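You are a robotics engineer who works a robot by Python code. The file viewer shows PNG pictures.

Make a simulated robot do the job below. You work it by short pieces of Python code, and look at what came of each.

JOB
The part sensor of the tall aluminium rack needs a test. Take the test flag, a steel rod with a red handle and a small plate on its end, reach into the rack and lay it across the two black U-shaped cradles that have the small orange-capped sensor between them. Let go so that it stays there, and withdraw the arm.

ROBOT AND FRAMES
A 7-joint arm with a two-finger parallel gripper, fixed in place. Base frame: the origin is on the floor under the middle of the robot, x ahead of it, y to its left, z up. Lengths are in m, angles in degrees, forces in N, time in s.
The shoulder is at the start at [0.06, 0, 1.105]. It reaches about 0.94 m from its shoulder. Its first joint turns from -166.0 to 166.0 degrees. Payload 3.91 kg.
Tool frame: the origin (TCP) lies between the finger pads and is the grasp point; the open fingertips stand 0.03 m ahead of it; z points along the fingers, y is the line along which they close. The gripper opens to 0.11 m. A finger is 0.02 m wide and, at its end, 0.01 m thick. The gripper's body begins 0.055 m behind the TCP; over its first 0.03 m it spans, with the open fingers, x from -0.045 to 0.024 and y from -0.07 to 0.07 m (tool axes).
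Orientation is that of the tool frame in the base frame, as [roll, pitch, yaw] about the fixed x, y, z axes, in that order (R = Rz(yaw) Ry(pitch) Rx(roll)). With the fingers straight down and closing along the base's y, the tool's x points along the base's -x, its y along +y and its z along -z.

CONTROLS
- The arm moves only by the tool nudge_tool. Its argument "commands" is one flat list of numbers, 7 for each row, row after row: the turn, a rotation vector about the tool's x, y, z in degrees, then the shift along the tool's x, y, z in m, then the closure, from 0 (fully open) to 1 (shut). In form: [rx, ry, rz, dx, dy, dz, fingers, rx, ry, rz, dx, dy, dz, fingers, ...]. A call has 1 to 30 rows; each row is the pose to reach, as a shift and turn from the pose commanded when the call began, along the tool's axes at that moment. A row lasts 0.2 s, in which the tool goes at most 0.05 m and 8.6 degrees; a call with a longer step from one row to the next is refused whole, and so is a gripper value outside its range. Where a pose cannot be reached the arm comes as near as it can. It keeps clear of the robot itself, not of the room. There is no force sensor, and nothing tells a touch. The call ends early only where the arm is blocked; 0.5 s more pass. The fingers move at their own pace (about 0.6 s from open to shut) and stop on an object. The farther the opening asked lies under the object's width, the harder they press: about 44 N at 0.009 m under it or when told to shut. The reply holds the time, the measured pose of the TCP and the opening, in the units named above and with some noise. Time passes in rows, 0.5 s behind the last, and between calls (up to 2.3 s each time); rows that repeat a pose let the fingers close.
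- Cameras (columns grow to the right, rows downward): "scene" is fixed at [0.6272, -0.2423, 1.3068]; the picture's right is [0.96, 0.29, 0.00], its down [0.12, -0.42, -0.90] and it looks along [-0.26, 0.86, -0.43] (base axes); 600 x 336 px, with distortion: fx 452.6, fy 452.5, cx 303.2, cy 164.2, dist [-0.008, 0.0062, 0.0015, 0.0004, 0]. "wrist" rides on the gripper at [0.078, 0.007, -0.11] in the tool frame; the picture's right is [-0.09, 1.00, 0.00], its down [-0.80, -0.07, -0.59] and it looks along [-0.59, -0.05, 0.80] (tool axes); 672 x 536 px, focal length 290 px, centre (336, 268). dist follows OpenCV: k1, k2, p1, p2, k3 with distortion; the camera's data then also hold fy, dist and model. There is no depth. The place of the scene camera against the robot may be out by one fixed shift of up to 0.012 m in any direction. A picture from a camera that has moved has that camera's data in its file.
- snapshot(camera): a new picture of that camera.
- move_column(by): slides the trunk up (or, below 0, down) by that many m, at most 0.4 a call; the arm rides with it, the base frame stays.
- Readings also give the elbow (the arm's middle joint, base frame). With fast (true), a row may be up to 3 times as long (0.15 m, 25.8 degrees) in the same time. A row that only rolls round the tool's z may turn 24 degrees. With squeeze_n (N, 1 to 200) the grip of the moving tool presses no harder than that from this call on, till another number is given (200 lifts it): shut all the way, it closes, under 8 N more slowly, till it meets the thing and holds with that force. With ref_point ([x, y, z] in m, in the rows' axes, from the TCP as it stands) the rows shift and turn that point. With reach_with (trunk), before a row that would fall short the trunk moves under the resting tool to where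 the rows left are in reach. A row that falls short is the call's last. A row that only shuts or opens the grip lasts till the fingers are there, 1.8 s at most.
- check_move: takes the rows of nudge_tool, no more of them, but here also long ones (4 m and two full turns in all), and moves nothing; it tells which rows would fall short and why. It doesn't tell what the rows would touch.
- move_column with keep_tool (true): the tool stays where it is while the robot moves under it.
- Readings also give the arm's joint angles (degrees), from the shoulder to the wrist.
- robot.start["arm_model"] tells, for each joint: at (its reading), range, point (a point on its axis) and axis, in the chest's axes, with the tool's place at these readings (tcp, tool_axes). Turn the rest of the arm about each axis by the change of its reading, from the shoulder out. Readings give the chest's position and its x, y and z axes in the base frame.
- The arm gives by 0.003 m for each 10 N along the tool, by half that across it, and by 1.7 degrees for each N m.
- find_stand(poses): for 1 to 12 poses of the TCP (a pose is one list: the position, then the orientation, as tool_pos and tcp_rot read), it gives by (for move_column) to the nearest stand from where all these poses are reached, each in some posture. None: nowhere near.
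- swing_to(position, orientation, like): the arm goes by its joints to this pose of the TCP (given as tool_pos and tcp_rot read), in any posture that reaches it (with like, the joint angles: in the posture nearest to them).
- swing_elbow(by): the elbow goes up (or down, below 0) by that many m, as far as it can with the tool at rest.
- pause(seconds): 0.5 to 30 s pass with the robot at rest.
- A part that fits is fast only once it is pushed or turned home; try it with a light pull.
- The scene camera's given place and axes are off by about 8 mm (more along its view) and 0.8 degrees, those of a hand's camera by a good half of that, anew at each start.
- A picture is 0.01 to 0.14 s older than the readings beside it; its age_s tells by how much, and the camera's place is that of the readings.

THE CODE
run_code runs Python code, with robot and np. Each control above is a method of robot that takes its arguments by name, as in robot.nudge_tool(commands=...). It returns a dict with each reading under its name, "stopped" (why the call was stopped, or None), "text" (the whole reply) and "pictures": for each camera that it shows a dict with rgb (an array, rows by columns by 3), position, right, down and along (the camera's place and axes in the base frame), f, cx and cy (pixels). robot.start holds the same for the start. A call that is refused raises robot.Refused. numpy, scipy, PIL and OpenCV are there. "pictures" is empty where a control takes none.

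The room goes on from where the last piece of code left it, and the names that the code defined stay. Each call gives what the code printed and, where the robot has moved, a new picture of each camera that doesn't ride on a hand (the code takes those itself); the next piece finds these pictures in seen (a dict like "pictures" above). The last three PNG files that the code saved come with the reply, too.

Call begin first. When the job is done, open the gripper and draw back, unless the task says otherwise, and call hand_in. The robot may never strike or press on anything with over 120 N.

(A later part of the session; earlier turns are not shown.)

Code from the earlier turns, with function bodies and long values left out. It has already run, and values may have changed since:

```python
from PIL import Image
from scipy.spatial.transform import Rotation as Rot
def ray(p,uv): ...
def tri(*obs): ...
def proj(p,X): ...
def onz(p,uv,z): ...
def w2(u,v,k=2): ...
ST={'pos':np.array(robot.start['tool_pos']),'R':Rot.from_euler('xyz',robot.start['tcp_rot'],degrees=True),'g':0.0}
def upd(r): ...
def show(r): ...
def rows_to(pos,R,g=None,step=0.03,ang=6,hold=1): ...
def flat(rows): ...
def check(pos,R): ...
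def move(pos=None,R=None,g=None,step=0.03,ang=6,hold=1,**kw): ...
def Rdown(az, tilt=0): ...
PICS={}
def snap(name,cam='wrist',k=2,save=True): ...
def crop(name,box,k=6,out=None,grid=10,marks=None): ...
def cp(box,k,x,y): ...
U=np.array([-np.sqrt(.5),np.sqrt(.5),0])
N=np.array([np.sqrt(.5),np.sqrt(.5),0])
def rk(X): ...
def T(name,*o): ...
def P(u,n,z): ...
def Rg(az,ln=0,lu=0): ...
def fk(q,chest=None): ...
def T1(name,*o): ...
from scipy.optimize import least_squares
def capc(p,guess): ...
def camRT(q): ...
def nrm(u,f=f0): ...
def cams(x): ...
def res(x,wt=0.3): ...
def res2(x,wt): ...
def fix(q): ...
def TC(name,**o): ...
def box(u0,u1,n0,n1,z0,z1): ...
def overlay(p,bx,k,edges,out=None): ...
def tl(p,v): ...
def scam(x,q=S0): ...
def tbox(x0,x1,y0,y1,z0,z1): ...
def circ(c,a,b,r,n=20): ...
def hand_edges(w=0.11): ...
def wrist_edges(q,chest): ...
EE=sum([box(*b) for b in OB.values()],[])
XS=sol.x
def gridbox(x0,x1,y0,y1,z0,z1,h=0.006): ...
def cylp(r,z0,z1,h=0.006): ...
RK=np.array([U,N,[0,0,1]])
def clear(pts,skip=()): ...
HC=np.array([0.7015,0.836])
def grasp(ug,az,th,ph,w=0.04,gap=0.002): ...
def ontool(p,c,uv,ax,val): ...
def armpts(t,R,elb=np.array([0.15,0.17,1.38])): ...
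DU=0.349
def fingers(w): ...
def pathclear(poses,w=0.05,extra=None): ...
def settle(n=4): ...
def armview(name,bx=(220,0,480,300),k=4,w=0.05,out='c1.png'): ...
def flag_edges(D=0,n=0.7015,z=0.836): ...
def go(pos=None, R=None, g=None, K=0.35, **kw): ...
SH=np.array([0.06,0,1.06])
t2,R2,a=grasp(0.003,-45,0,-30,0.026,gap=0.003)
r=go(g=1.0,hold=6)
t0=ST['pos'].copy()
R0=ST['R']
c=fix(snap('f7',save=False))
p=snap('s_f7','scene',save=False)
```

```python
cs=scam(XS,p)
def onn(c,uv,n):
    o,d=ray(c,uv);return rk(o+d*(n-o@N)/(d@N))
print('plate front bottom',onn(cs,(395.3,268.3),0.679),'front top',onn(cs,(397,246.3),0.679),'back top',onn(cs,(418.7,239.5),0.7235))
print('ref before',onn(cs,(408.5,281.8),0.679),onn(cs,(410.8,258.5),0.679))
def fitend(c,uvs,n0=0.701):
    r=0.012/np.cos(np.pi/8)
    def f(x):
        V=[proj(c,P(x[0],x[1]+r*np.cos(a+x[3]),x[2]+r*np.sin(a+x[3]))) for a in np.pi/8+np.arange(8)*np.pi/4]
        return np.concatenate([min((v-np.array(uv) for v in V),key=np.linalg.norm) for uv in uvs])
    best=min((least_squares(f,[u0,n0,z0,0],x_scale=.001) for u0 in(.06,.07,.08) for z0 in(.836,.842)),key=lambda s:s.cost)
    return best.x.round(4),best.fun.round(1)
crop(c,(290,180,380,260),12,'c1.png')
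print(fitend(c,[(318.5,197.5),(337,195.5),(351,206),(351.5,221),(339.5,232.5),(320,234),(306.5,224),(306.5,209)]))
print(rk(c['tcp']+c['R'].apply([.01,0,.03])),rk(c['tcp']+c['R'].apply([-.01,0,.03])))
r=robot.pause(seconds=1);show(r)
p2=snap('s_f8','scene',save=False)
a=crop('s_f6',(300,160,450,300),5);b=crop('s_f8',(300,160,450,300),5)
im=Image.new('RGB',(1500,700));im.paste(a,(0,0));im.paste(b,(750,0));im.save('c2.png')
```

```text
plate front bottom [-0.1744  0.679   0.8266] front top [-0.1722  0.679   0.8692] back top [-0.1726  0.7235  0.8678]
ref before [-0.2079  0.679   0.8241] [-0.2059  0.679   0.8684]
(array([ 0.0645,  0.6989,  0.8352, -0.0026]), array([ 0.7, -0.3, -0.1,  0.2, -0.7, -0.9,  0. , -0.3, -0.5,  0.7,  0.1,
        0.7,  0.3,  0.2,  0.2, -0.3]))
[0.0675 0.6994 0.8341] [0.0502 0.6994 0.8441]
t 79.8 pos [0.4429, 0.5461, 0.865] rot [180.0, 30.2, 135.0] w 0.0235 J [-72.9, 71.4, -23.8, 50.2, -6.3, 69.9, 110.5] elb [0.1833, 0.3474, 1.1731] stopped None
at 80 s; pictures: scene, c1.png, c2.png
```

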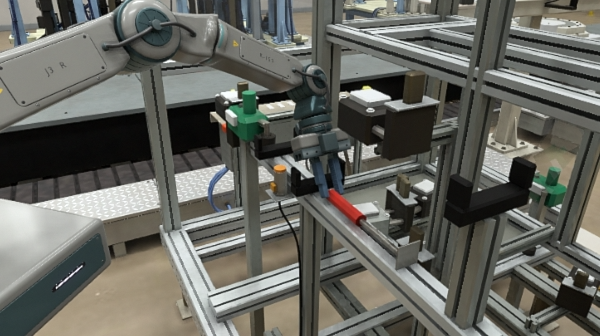

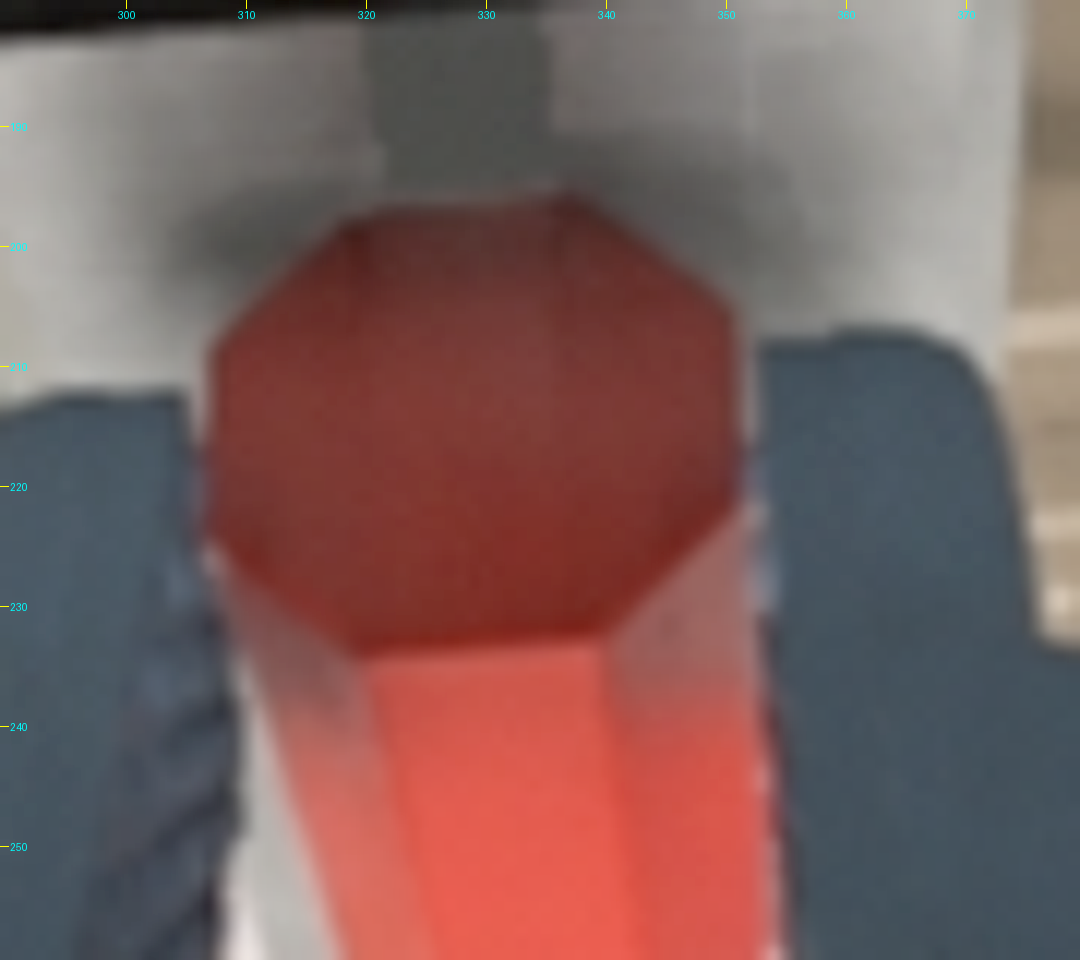

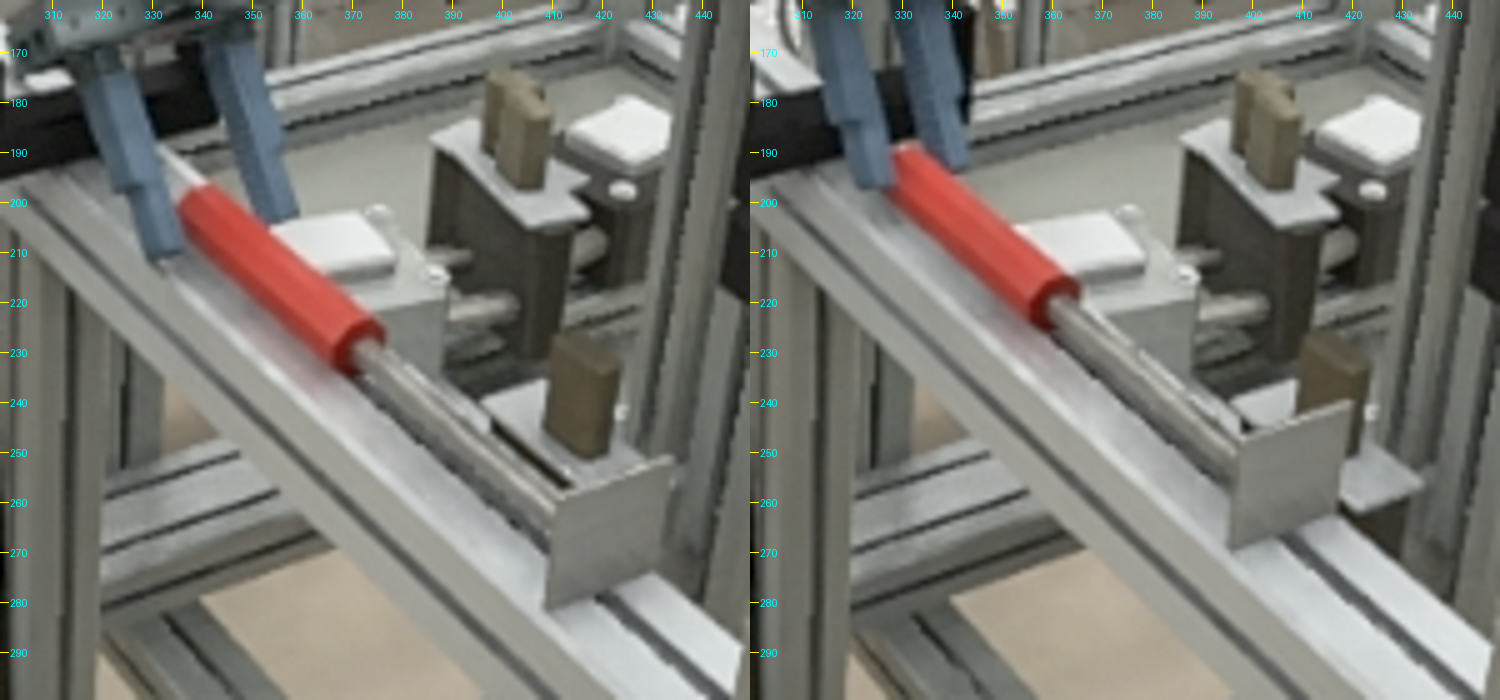

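```python
go(g=0.62,hold=4,squeeze_n=200)
snap('g0',save=False)
HC[:]=[0.7,0.836]
t2,R2,a=grasp(0.012,-45,0,-30,0.026,gap=0.002)
go(t2+P(0,0,0.004),R2,step=0.008)
go(t2,R2,step=0.004);snap('g1',save=False)
r=go(g=1.0,hold=6);snap('g2',save=False)
t0=ST['pos'].copy();R0=ST['R']
go(t0+P(0.003,0,0.008),R0,step=0.003);snap('g3',save=False)
r=robot.pause(seconds=3);show(r);snap('g4',save=False)
def strip(ns,bx=(270,110,400,320),k=3,out='c2.png'):
    ims=[crop(n,bx,k) for n in ns];im=Image.new('RGB',(sum(i.width for i in ims),ims[0].height))
    for j,i in enumerate(ims):im.paste(i,(j*i.width,0))
    im.save(out)
strip(['g1','g2','g3','g4'])
p=snap('s_g4','scene',save=False)
overlay(scam(XS,p),np.array((270,110,450,290)),6,flag_edges(0.0795,0.7,0.844),'c1.png');
```

```text
t 81.2 pos [0.4423, 0.547, 0.866] rot [180.0, 30.2, 135.2] w 0.0414 J [-72.9, 71.4, -23.8, 50.0, -6.3, 70.1, 110.5] elb [0.1833, 0.3474, 1.1731] stopped None
   rack [0.074  0.6995 0.866 ] aim [0.0742 0.7004 0.8648]
t 83.8 pos [0.4773, 0.5122, 0.8612] rot [-179.9, 30.2, 135.0] w 0.0414 J [-70.2, 69.3, -24.4, 56.0, -7.0, 64.7, 107.9] elb [0.1994, 0.3408, 1.1892] stopped None
   rack [0.0247 0.6997 0.8612] aim [0.0241 0.7    0.861 ]
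t 84.4 pos [0.4775, 0.5117, 0.8555] rot [-179.9, 30.2, 135.0] w 0.0414 J [-70.2, 69.8, -24.4, 56.0, -6.9, 64.3, 108.0] elb [0.2021, 0.3395, 1.186] stopped None
   rack [0.0242 0.6995 0.8555] aim [0.0241 0.7    0.857 ]
t 86.2 pos [0.4772, 0.512, 0.8556] rot [179.9, 29.8, 135.0] w 0.0236 J [-70.1, 69.6, -24.3, 56.2, -6.8, 64.1, 108.0] elb [0.1997, 0.3428, 1.1873] stopped None
   rack [0.0246 0.6995 0.8556] aim [0.0241 0.6998 0.8565]
t 87.5 pos [0.4757, 0.5142, 0.8645] rot [179.9, 29.8, 135.0] w 0.0236 J [-70.4, 68.9, -24.3, 56.1, -6.8, 64.9, 107.9] elb [0.1998, 0.3382, 1.1885] stopped None
   rack [0.0272 0.7    0.8645] aim [0.0273 0.6997 0.8642]
t 90.5 pos [0.4757, 0.5141, 0.8644] rot [179.9, 29.8, 135.0] w 0.0236 J [-70.4, 68.9, -24.3, 56.1, -6.8, 64.9, 107.9] elb [0.1998, 0.3382, 1.1885] stopped None
at 91 s; pictures: scene, c2.png, c1.png
```

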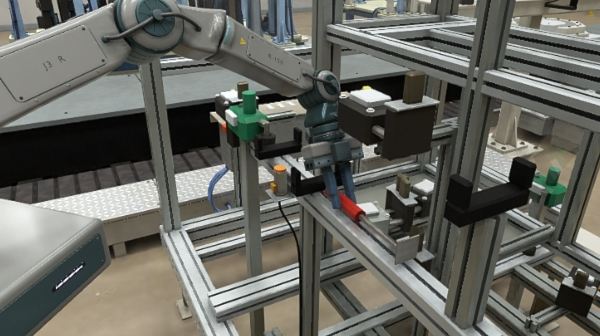

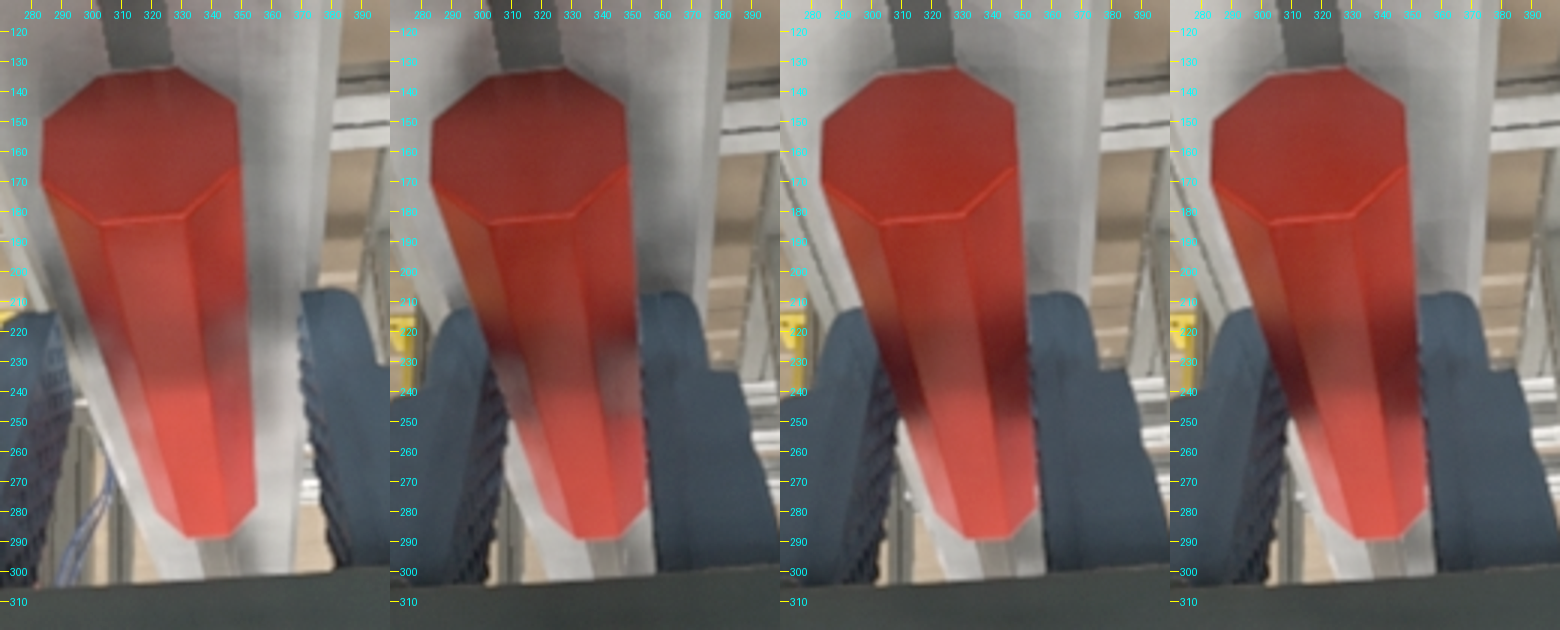

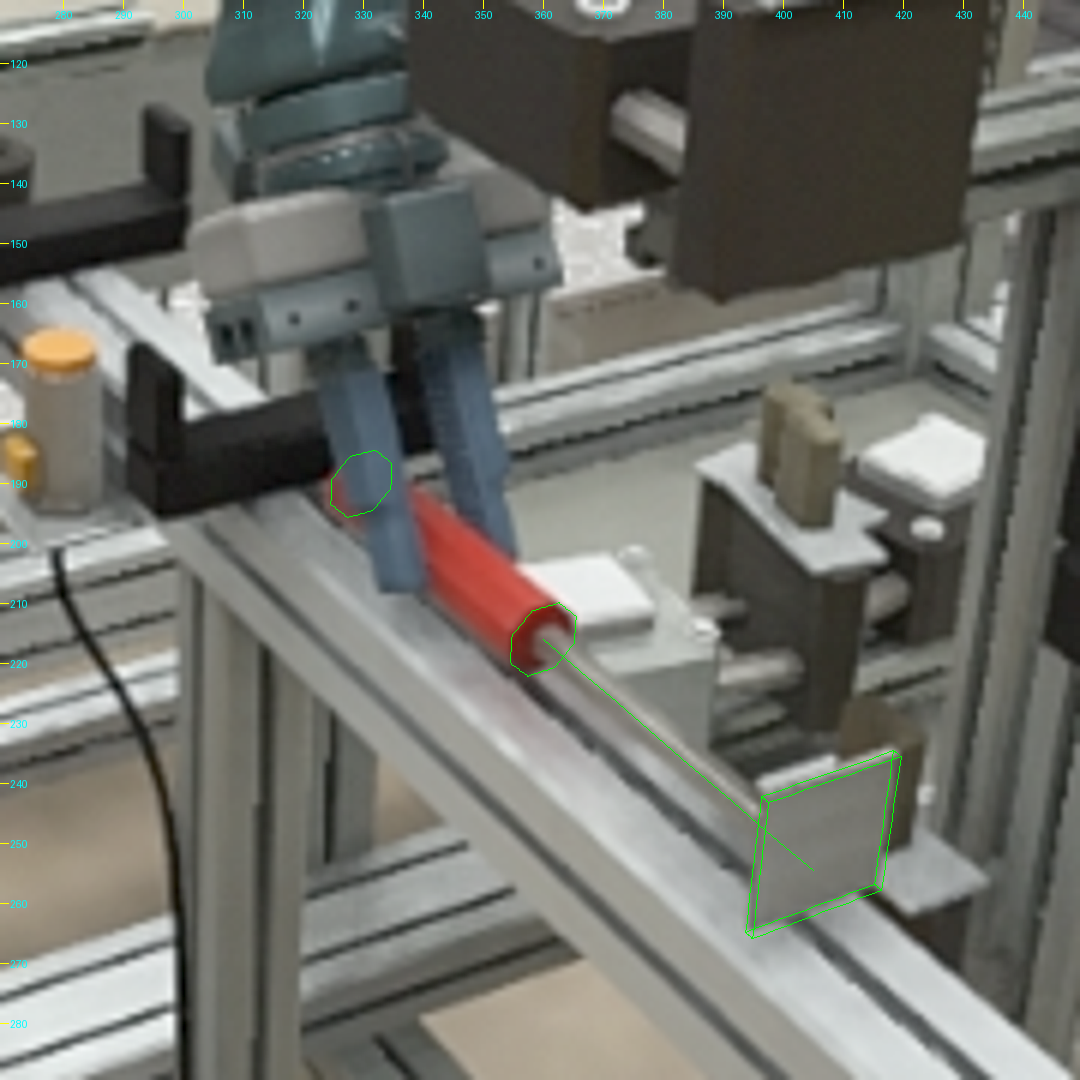

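```python
def redmask(rgb):
    a=rgb.astype(int);return (a[...,0]>1.7*a[...,1])&(a[...,0]>1.7*a[...,2])&(a[...,0]>45)&(a[...,1]<1.35*a[...,2]+12)
def redstat(name):
    m=redmask(PICS[name]['rgb'])[0:305,250:400];yy,xx=np.nonzero(m)
    return len(yy),int(np.percentile(yy,0.3)),int(np.percentile(yy,99.7)),round(xx.mean()+250,1)
print(redstat('g2'),redstat('g4'))
ref=redstat('g4')
for i,du in enumerate((0.010,0.017,0.023,0.028)):
    go(t0+P(du,0,0.009),R0,step=0.003);snap(f'h{i}',save=False);s=redstat(f'h{i}');print(s)
    if abs(s[1]-ref[1])>3:break
strip([f'h{j}' for j in range(i+1)])
p=snap('s_h','scene',save=False)
overlay(scam(XS,p),np.array((270,110,450,290)),6,flag_edges(0.0765+du,0.7,0.845),'c1.png');
```

```text
(7690, 134, 288, np.float64(324.2)) (7773, 134, 288, np.float64(324.2))
t 91.8 pos [0.4711, 0.5187, 0.8649] rot [179.9, 29.8, 135.0] w 0.0236 J [-70.7, 69.1, -24.2, 55.3, -6.7, 65.7, 108.2] elb [0.1947, 0.3408, 1.1893] stopped None
   rack [0.0337 0.6999 0.8649] aim [0.0343 0.6997 0.8652]
(7799, 134, 288, np.float64(324.1))
t 92.7 pos [0.4663, 0.524, 0.8641] rot [179.9, 29.8, 135.0] w 0.0236 J [-71.1, 69.5, -24.1, 54.5, -6.6, 66.3, 108.6] elb [0.1967, 0.3469, 1.1893] stopped None
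   rack [0.0408 0.7002 0.8641] aim [0.0413 0.6997 0.8652]
(7700, 135, 288, np.float64(324.3))
t 93.6 pos [0.4618, 0.5291, 0.8656] rot [180.0, 29.8, 135.0] w 0.0236 J [-71.5, 69.8, -24.1, 53.9, -6.6, 66.9, 109.0] elb [0.1896, 0.3418, 1.1871] stopped None
   rack [0.0476 0.7007 0.8656] aim [0.0473 0.6997 0.8652]
(7746, 135, 288, np.float64(324.2))
t 94.2 pos [0.4585, 0.5298, 0.8649] rot [180.0, 29.8, 135.0] w 0.0236 J [-71.8, 69.9, -24.0, 53.6, -6.5, 67.2, 109.3] elb [0.1891, 0.3456, 1.1837] stopped None
   rack [0.0504 0.6988 0.8649] aim [0.0523 0.6997 0.8652]
(7480, 141, 288, np.float64(324.3))
at 94 s; pictures: scene, c2.png, c1.png
```

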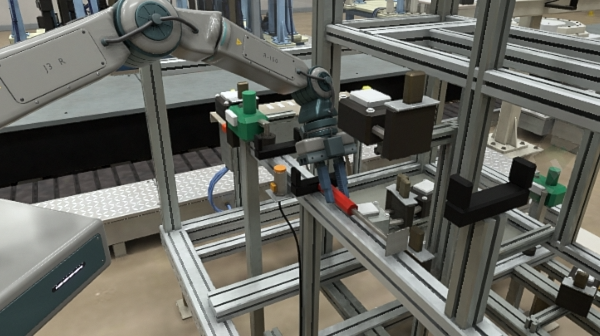

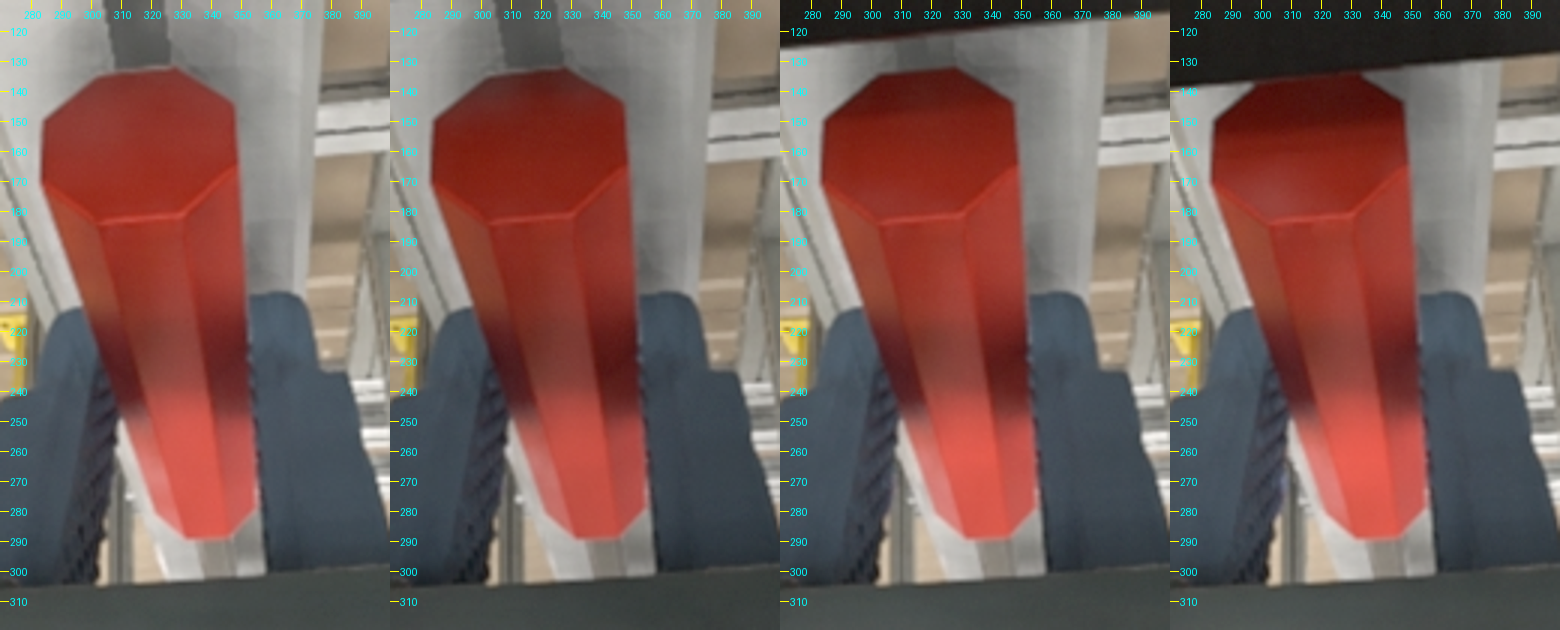

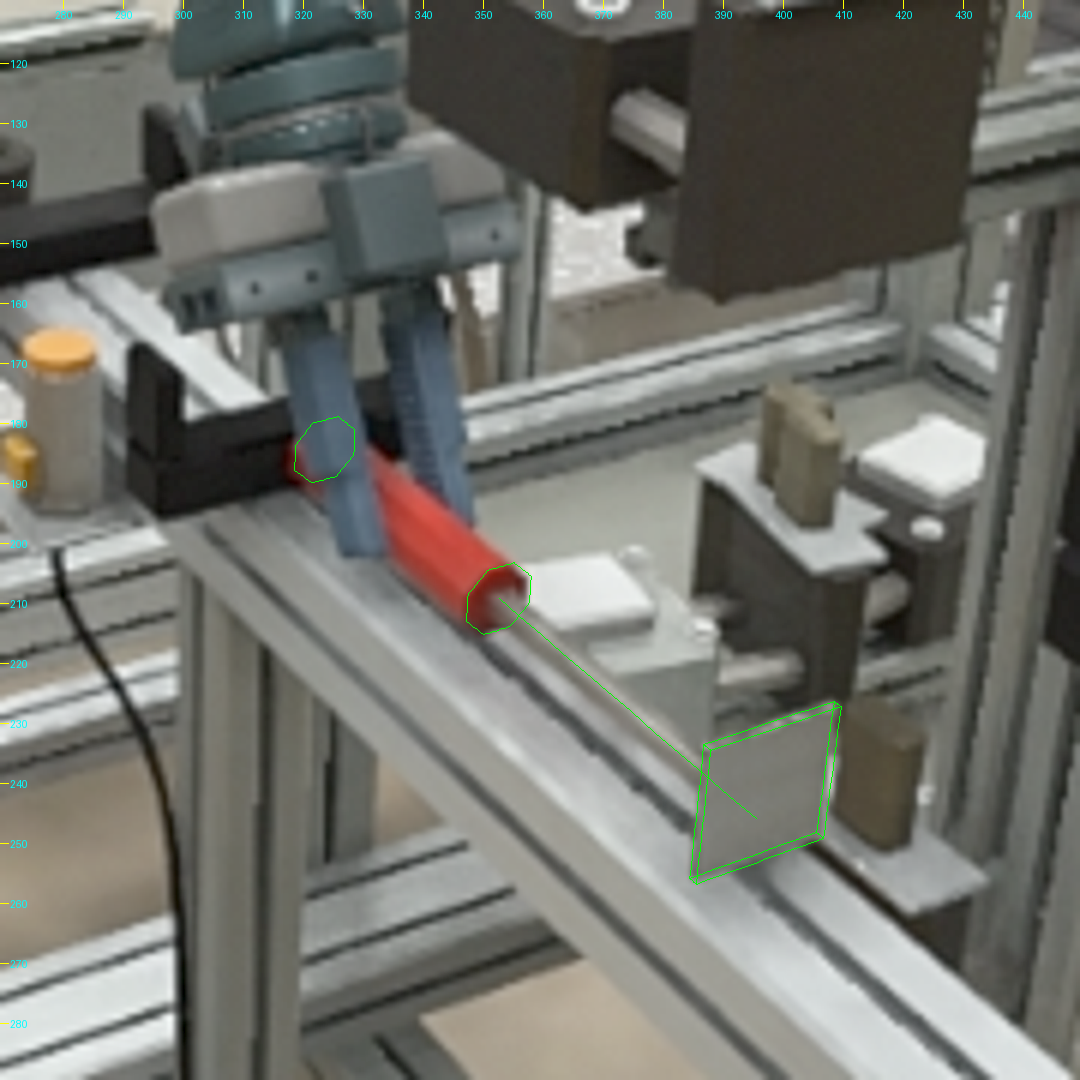

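```python
go(t0+P(0.027,0,-0.0003),R0,step=0.003)
go(g=0.64,hold=4)
c=fix(snap('i0',save=False))
D=0.103
t3,R3,a=grasp(-0.071+D,-45,10,-19,0.026,gap=0.002);print(rk(t3),a)
pathclear([(ST['pos'],ST['R']),(ST['pos']+[0,0,0.005],ST['R']),(t3+[0,0,0.004],R3),(t3,R3)],w=0.04)
tp=t3+P(DU-D,-0.02,0.023)
print('place',clear(armpts(tp,R3,np.array([0.1,0.37,1.17]))),clear(tp+R3.apply(fingers(0.04))),np.linalg.norm(tp-0.205*R3.apply([0,0,1])-SH))
print(robot.find_stand(poses=[list(tp)+list(R3.as_euler('xyz',degrees=True)),list(tp+[0,0,0.04])+list(R3.as_euler('xyz',degrees=True))])['text'])
print(ST['r']['chest position'])
overlay(c,np.array((250,100,410,320)),5,flag_edges(D,0.7),'c2.png');
```

```text
t 95.3 pos [0.4579, 0.5321, 0.8563] rot [179.7, 30.4, 134.7] w 0.0236 J [-71.9, 71.0, -24.2, 53.0, -6.7, 66.9, 109.9] elb [0.1894, 0.348, 1.1759] stopped None
   rack [0.0525 0.7    0.8563] aim [0.0513 0.6997 0.8559]
t 96.7 pos [0.4579, 0.5323, 0.856] rot [179.7, 30.4, 134.7] w 0.0393 J [-71.9, 71.1, -24.2, 52.8, -6.6, 67.0, 109.9] elb [0.1889, 0.3458, 1.175] stopped None
   rack [0.0526 0.7002 0.856 ] aim [0.0517 0.6998 0.856 ]
[0.0405 0.6957 0.8604] 0.0037528315491591434
  to [0.052  0.6999 0.861 ] body (0.0103, 'nf') fingers (0.001, 'beam') load (9,)
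  to [0.0405 0.6957 0.8644] body (0.015, 'nf') fingers (0.0052, 'beam') load (9,)
  to [0.0405 0.6957 0.8604] body (0.0195, 'block') fingers (0.0012, 'beam') load (9,)
place (0.0211, 'gtop') (0.0041, 'ff') 0.7185548702028394
by: None
[0.0002, 0.001, 1.0855]
at 97 s; pictures: scene, c2.png
```

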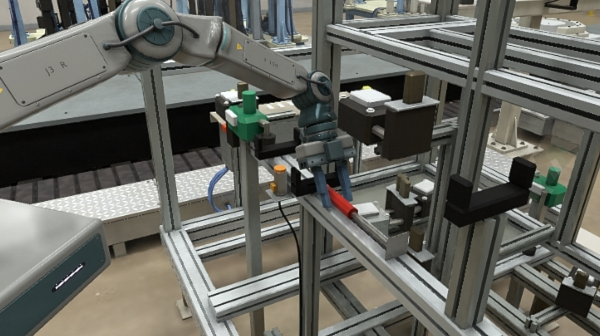

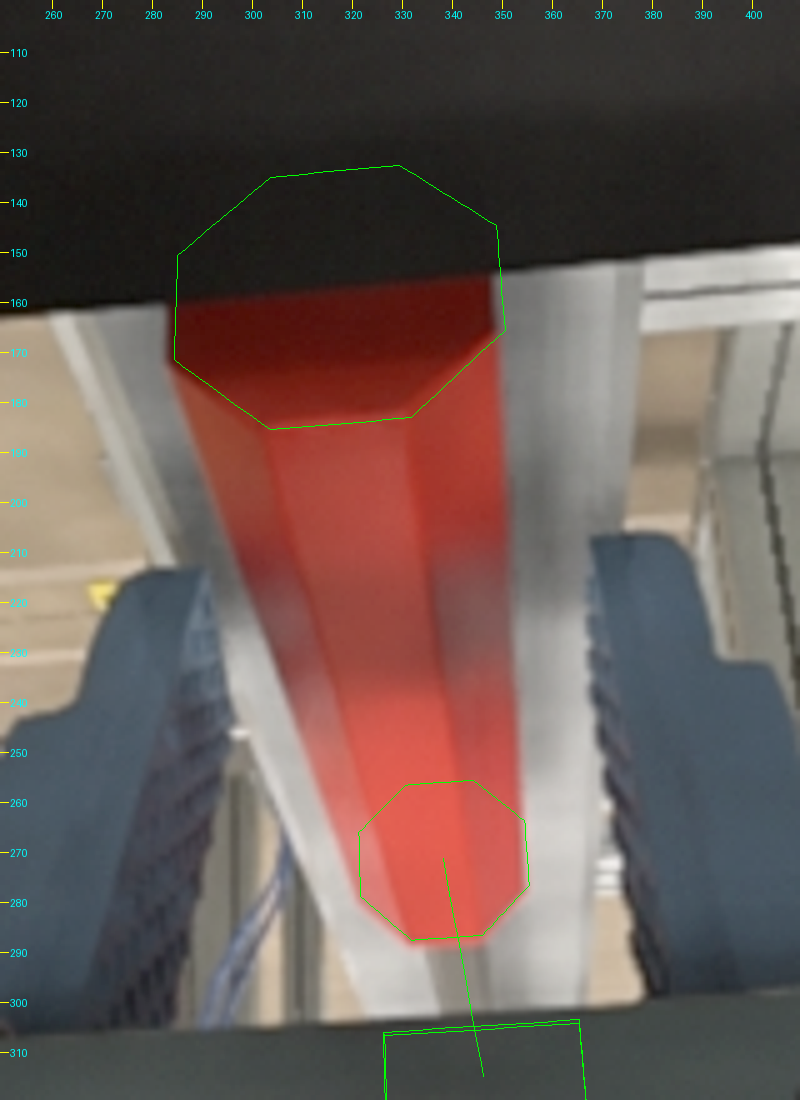

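```python
def longrow(pos,R):
    return list((ST['R'].inv()*R).as_rotvec(degrees=True))+list(ST['R'].inv().apply(np.array(pos)-ST['pos']))+[ST['g']]
for th,ph,dn in[(10,-19,-.02),(10,-19,-.03),(14,-19,-.02),(14,-19,-.03),(18,-19,-.03),(22,-19,-.03),(10,-10,-.02),(0,0,0),(0,10,0),(0,20,0)]:
    t,R,a=grasp(-0.071+D,-45,th,ph,0.026,gap=0.002);tp=t+P(DU-D,dn,0.023)
    fs=robot.find_stand(poses=[[float(v) for v in list(tp)+list(R.as_euler('xyz',degrees=True))]])['text']
    ck=robot.check_move(commands=flat([longrow(tp+[0,0,0.04]-0.1*U,R),longrow(tp+[0,0,0.04],R),longrow(tp,R)]))['text']
    print(th,ph,dn,round(np.linalg.norm(tp-0.205*R.apply([0,0,1])-SH),3),fs,'|',ck)
```

```text
10 -19 -0.02 0.719 by: None | every row is in reach
10 -19 -0.03 0.71 by: None | every row is in reach
14 -19 -0.02 0.706 by: None | every row is in reach
14 -19 -0.03 0.698 by: None | every row is in reach
18 -19 -0.03 0.686 by: 0.0 | every row is in reach
22 -19 -0.03 0.674 by: 0.0 | every row is in reach
10 -10 -0.02 0.699 by: None | every row is in reach
0 0 0 0.732 by: None | every row is in reach
0 10 0 0.715 by: None | every row is in reach
0 20 0 0.701 by: None | every row is in reach
at 97 s; pictures: scene
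```

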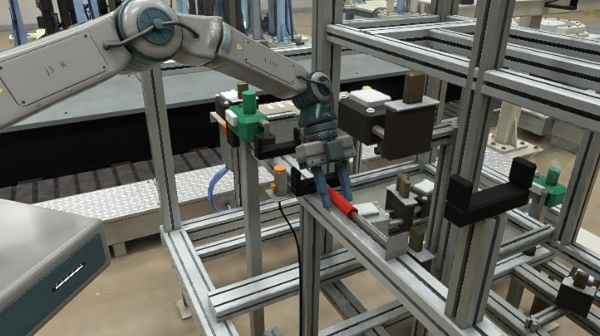

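```python
HC[:]=[0.6997,0.836]
t3,R3,a=grasp(-0.075+D,-45,11,-19,0.026,gap=0.0025);print(rk(t3),a)
pathclear([(ST['pos'],ST['R']),(ST['pos']+[0,0,0.005],ST['R']),(t3+[0,0,0.004],R3),(t3,R3)],w=0.04)
go(ST['pos']+[0,0,0.005],ST['R'],step=0.005,hold=0)
go(t3+[0,0,0.004],R3,step=0.004,ang=2)
go(t3,R3,step=0.002);snap('j0',save=False)
c=fix(PICS['j0']);overlay(c,np.array((250,60,410,320)),4,flag_edges(D,0.6997),'c2.png')
print('handle centre in tool frame',ST['R'].inv().apply(P(-0.075+D,*HC)-ST['pos']))
armview('s_j0',(270,60,450,290),5,w=0.04);
```

```text
[0.0368 0.6948 0.8612] 0.0028861423289930055
  to [0.052  0.6999 0.861 ] body (0.0103, 'nf') fingers (0.001, 'beam') load (9,)
  to [0.0368 0.6948 0.8652] body (0.015, 'nf') fingers (0.0055, 'beam') load (9,)
  to [0.0368 0.6948 0.8612] body (0.0167, 'block') fingers (0.0017, 'beam') load (9,)
t 97.5 pos [0.4569, 0.5313, 0.8626] rot [179.7, 30.4, 134.9] w 0.0393 J [-72.0, 70.5, -24.3, 53.4, -6.7, 67.1, 109.8] elb [0.1907, 0.3458, 1.1809] stopped None
   rack [0.0526 0.6988 0.8626] aim [0.052  0.6999 0.861 ]
t 99.4 pos [0.4635, 0.5171, 0.8657] rot [168.3, 18.6, 131.1] w 0.0393 J [-70.7, 60.0, -21.9, 72.8, -3.4, 43.6, 109.4] elb [0.189, 0.3249, 1.2463] stopped None
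   rack [0.0379 0.6934 0.8657] aim [0.0368 0.6948 0.8652]
t 100.2 pos [0.4664, 0.5174, 0.8607] rot [168.3, 18.6, 131.1] w 0.0393 J [-70.5, 60.5, -21.9, 72.5, -3.3, 43.4, 109.4] elb [0.1907, 0.3225, 1.2412] stopped None
   rack [0.0361 0.6957 0.8607] aim [0.0368 0.6948 0.8612]
handle centre in tool frame [ 0.00018085 -0.00026502  0.02682212]
at 100 s; pictures: scene, c2.png, c1.png
```

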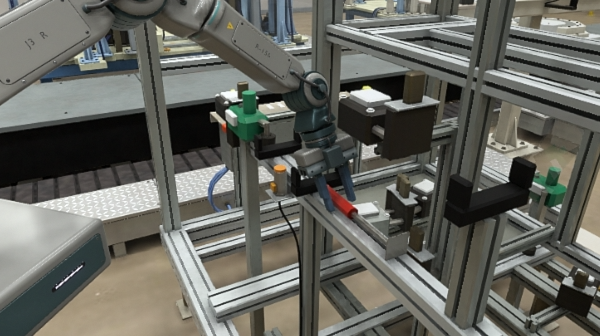

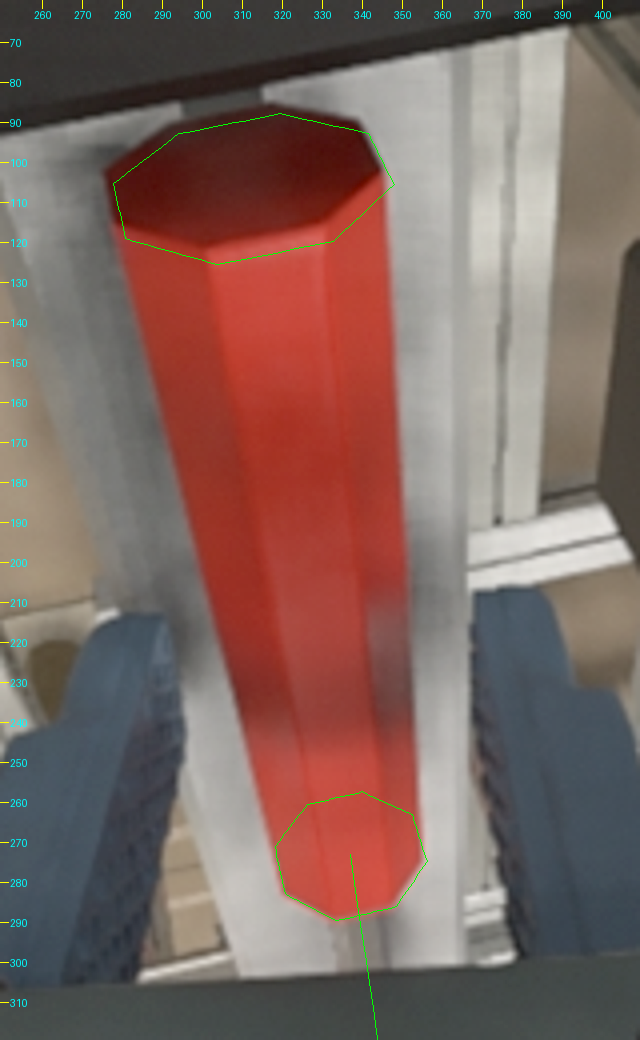

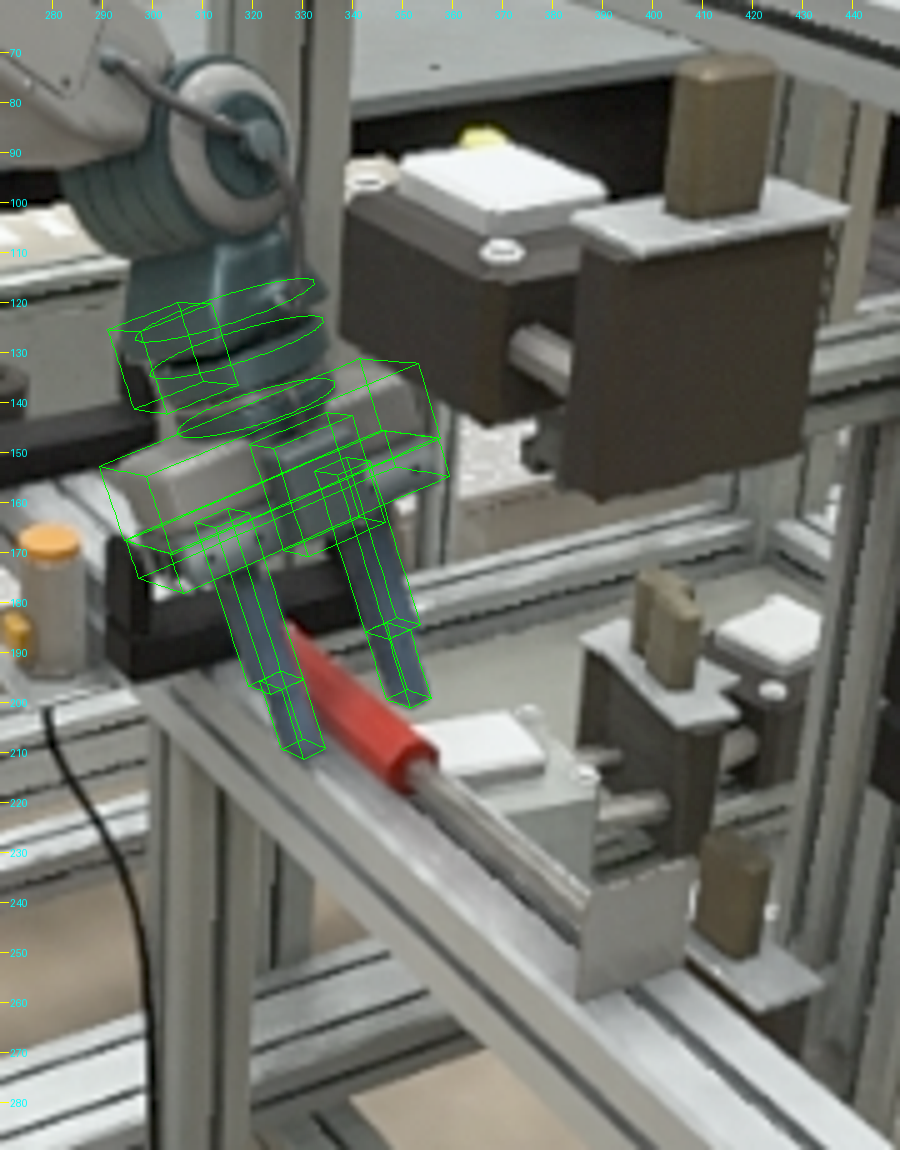

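```python
go(ST['pos']+[0,0,-0.001],ST['R'],step=0.002,hold=0)
r=go(g=1.0,hold=6);snap('j1',save=False)
t0=ST['pos'].copy();R0=ST['R']
go(t0+P(0.002,-0.001,0.010),R0,step=0.003);snap('j2',save=False)
r=robot.pause(seconds=3);show(r);snap('j3',save=False)
strip(['j0','j1','j2','j3'],(260,70,390,320))
p=snap('s_j3','scene',save=False)
overlay(scam(XS,p),np.array((270,110,450,290)),6,flag_edges(D+0.002,0.6987,0.846),'c1.png')
FL=np.vstack([gridbox(-.12,-.01,-.012,.012,-.012,.012,.004),gridbox(-.251,-.12,-.006,.006,-.006,.006,.004),gridbox(-.254,-.251,-.0225,.0225,-.012,.033,.004)])+[D,0.6997,0.836]
FLT=R0.inv().apply(FL@RK-t0)
path=[t0+P(0.002,-0.001,0.010),t0+P(0.004,-0.012,0.036),t0+P(0.05,-0.012,0.042),t0+P(DU-D,-0.015,0.042),t0+P(DU-D,-0.015,0.025)]
pathclear([(x,R0) for x in path],w=0.025,extra=FLT)
print([redstat(n) for n in('j1','j2','j3')])
```

```text
t 100.6 pos [0.4658, 0.5174, 0.8608] rot [168.3, 18.5, 131.2] w 0.0391 J [-70.6, 60.4, -21.9, 72.8, -3.3, 43.2, 109.4] elb [0.1904, 0.3208, 1.2428] stopped None
   rack [0.0365 0.6952 0.8608] aim [0.0366 0.6951 0.86  ]
t 102.4 pos [0.4657, 0.5174, 0.8606] rot [168.8, 18.4, 131.3] w 0.0244 J [-70.2, 60.6, -21.6, 72.2, -3.2, 44.0, 109.0] elb [0.1925, 0.3231, 1.2432] stopped None
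   rack [0.0366 0.6952 0.8606] aim [0.0365 0.6951 0.8603]
t 103.6 pos [0.4638, 0.5187, 0.8697] rot [168.8, 18.3, 131.4] w 0.0244 J [-70.4, 59.6, -21.6, 72.5, -3.2, 44.5, 108.9] elb [0.1873, 0.3205, 1.2461] stopped None
   rack [0.0388 0.6947 0.8697] aim [0.0385 0.6942 0.8704]
t 106.6 pos [0.4639, 0.5186, 0.8696] rot [168.8, 18.3, 131.4] w 0.0244 J [-70.4, 59.6, -21.6, 72.5, -3.2, 44.5, 108.9] elb [0.1873, 0.3205, 1.2461] stopped None
  to [0.0405 0.6832 0.8964] body (-0.0001, 'block') fingers (0.0111, 'beam') load (0.0089, 'nb')
  to [0.0865 0.6832 0.9024] body (0.0009, 'block') fingers (0.0138, 'nf') load (0.0119, 'nb')
  to [0.2825 0.6802 0.9024] body (0.0374, 'gtop') fingers (0.0111, 'nf') load (0.0124, 'nf')
  to [0.2825 0.6802 0.8854] body (0.0249, 'gtop') fingers (0.0085, 'ff') load (0.0, 'fb')
[(10105, 95, 288, np.float64(322.8)), (10515, 89, 288, np.float64(322.6)), (10482, 90, 288, np.float64(322.7))]
at 107 s; pictures: scene, c2.png, c1.png
```

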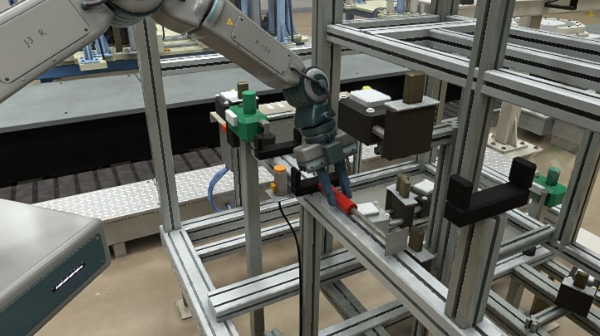

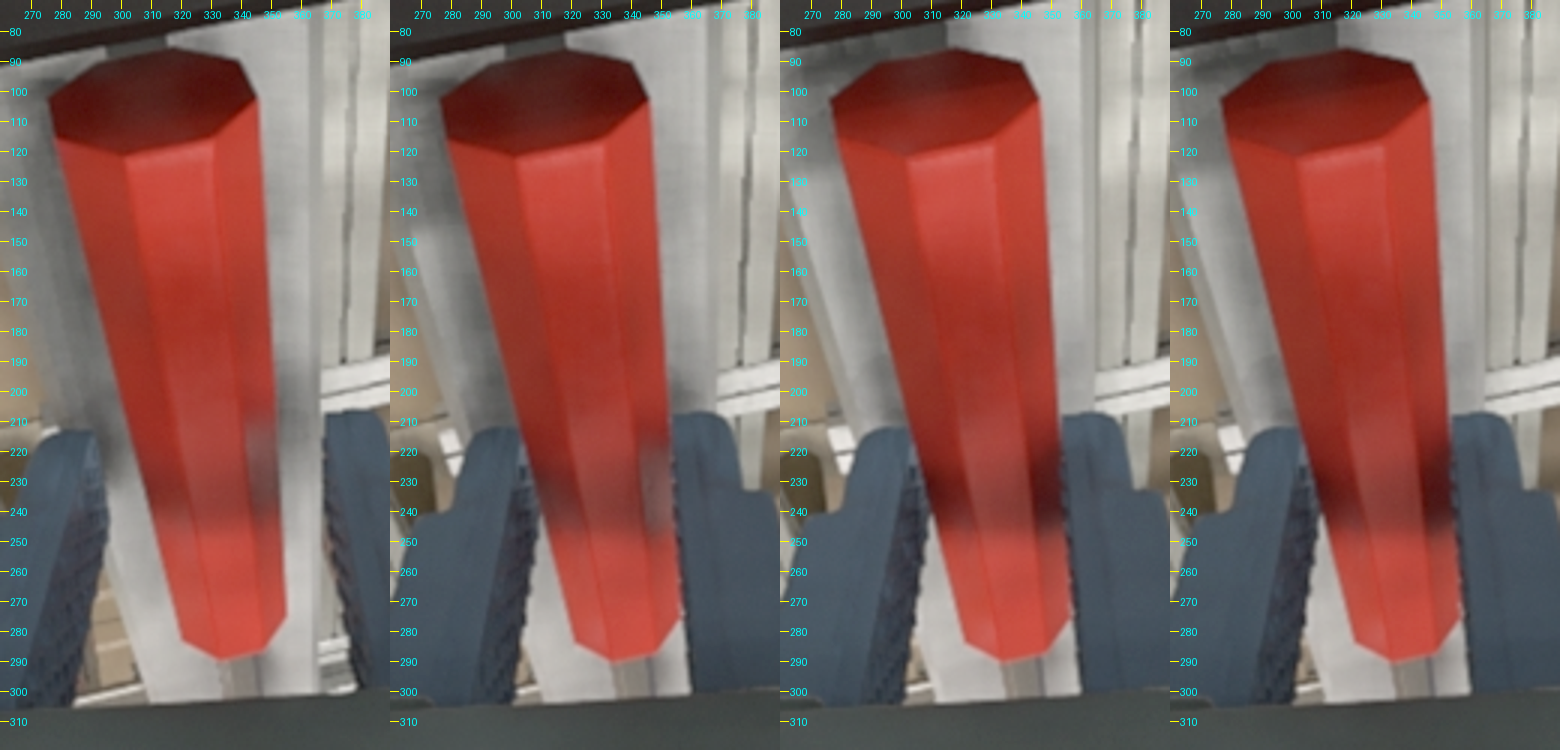

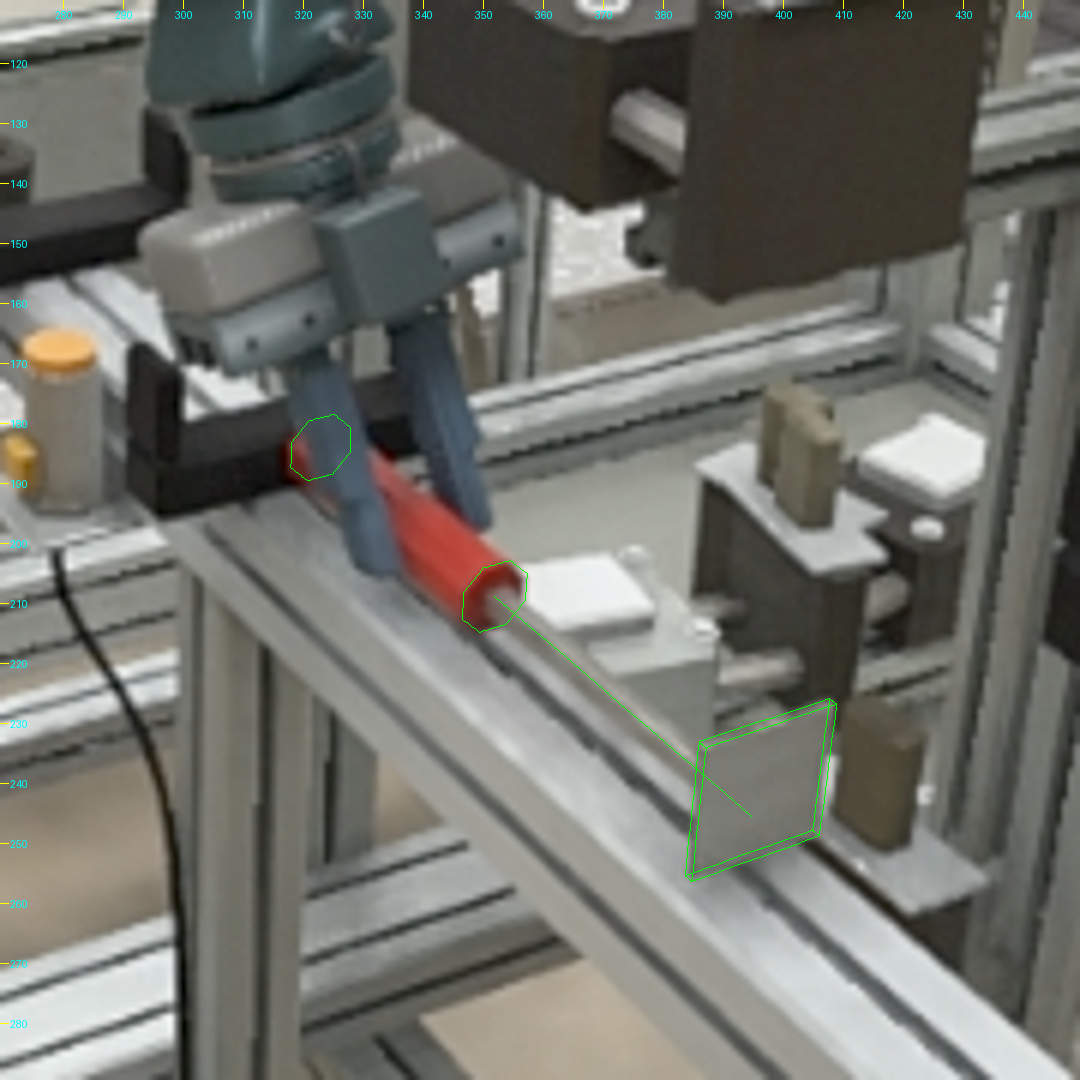

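```python
GC=R0.inv().apply(P(-0.075+D,*HC)-t0)   # grip point on the flag's axis, tool frame
c0=t0+R0.apply(GC)
def fp(du,dn,dz,dth=0,dph=0):
    R=Rot.from_rotvec(N*dph,degrees=True)*Rot.from_rotvec(-U*dth,degrees=True)*R0
    return c0+P(du,dn,dz)-R.apply(GC),R
for dth in(0,6,10,14):
    for dn in(-0.008,-0.016):
        t,R=fp(0.003,dn,0.032,dth);print(dth,dn,clear(armpts(t,R)),clear(t+R.apply(FLT)))
PATH=[fp(0.002,-0.001,0.010),fp(0.002,-0.008,0.016,10),fp(0.003,-0.012,0.032,10),fp(0.03,-0.008,0.036,8),fp(0.055,0,0.04,2),fp(0.13,0,0.04,0),fp(0.20,-0.012,0.04),fp(DU-D,-0.015,0.04)]
pathclear(PATH,w=0.025,extra=FLT)
print(robot.check_move(commands=flat([longrow(*q) for q in PATH[1:]]))['text'])
```

```text
0 -0.008 (0.0002, 'block') (0.0114, 'nb')
0 -0.016 (0.0049, 'block') (0.0114, 'nb')
6 -0.008 (0.0105, 'block') (0.0107, 'nb')
6 -0.016 (0.0161, 'block') (0.0107, 'nb')
10 -0.008 (0.0156, 'block') (0.0103, 'nb')
10 -0.016 (0.0156, 'block') (0.0103, 'nb')
14 -0.008 (0.0153, 'block') (0.01, 'nb')
14 -0.016 (0.0153, 'block') (0.01, 'nb')
  to [0.0385 0.683  0.8752] body (0.0157, 'block') fingers (0.0111, 'beam') load (0.01, 'nb')
  to [0.0395 0.679  0.8912] body (0.0156, 'block') fingers (0.0143, 'beam') load (0.0093, 'nb')
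  to [0.0665 0.6838 0.8955] body (0.0156, 'block') fingers (0.0259, 'nf') load (0.0065, 'nb')
  to [0.0915 0.6943 0.9002] body (0.0261, 'block') fingers (0.0166, 'nf') load (0.0094, 'nb')
  to [0.1665 0.6952 0.9004] body (0.0452, 'block') fingers (0.0155, 'nb') load (0.0146, 'nb')
  to [0.2365 0.6832 0.9004] body (0.0609, 'ff') fingers (0.0256, 'nb') load (0.015, 'nb')
  to [0.2825 0.6802 0.9004] body (0.0358, 'gtop') fingers (0.0144, 'ff') load (0.0124, 'nf')
every row is in reach
at 107 s; pictures: scene
```

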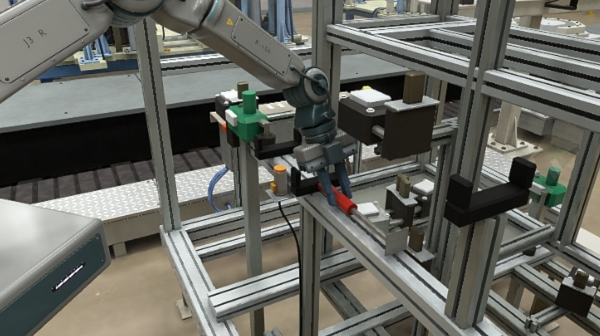

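```python
PATH=[fp(0.002,-0.008,0.016,10),fp(0.003,-0.012,0.034,10),fp(0.03,-0.008,0.038,8),fp(0.055,0,0.04,2)]
ref=redstat('j3')
for i,q in enumerate(PATH):
    r=go(*q,step=0.005,ang=2);snap(f'k{i}',save=False);s=redstat(f'k{i}');print(s)
    if r['stopped'] or abs(s[1]-ref[1])>9 or abs(s[2]-ref[2])>3 or r['grip_width']<0.022:print('check');break
strip([f'k{j}' for j in range(i+1)],(260,70,390,320))
p=snap('s_k','scene',save=False)
overlay(scam(XS,p),np.array((250,80,430,280)),6,flag_edges(D+0.055,0.6997,0.876),'c1.png');
```

```text
t 108.1 pos [0.4563, 0.5101, 0.875] rot [158.0, 17.7, 127.9] w 0.0244 J [-76.7, 55.9, -27.2, 84.6, -4.8, 28.9, 115.8] elb [0.1533, 0.3239, 1.2705] stopped None
   rack [0.038  0.6833 0.875 ] aim [0.0385 0.683  0.8752]
(10546, 89, 287, np.float64(322.6))
t 109.5 pos [0.4516, 0.5077, 0.8917] rot [158.0, 17.9, 128.0] w 0.0244 J [-77.4, 53.6, -27.7, 86.0, -5.0, 29.9, 115.3] elb [0.1469, 0.3141, 1.2846] stopped None
   rack [0.0397 0.6783 0.8917] aim [0.0395 0.679  0.8932]
(10551, 88, 287, np.float64(322.6))
t 111.1 pos [0.437, 0.5306, 0.8963] rot [159.9, 17.9, 128.7] w 0.0244 J [-78.2, 54.9, -26.8, 81.2, -4.3, 35.5, 115.6] elb [0.1446, 0.3181, 1.2745] stopped None
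   rack [0.0662 0.6842 0.8963] aim [0.0665 0.6838 0.8975]
(10803, 86, 287, np.float64(322.6))
t 112.8 pos [0.4251, 0.5559, 0.9017] rot [166.4, 18.2, 130.7] w 0.0244 J [-76.1, 58.0, -23.6, 70.7, -2.6, 47.7, 113.0] elb [0.1568, 0.3277, 1.2574] stopped None
   rack [0.0925 0.6937 0.9017] aim [0.0915 0.6943 0.9002]
(10814, 88, 288, np.float64(322.8))
at 113 s; pictures: scene, c2.png, c1.png
```

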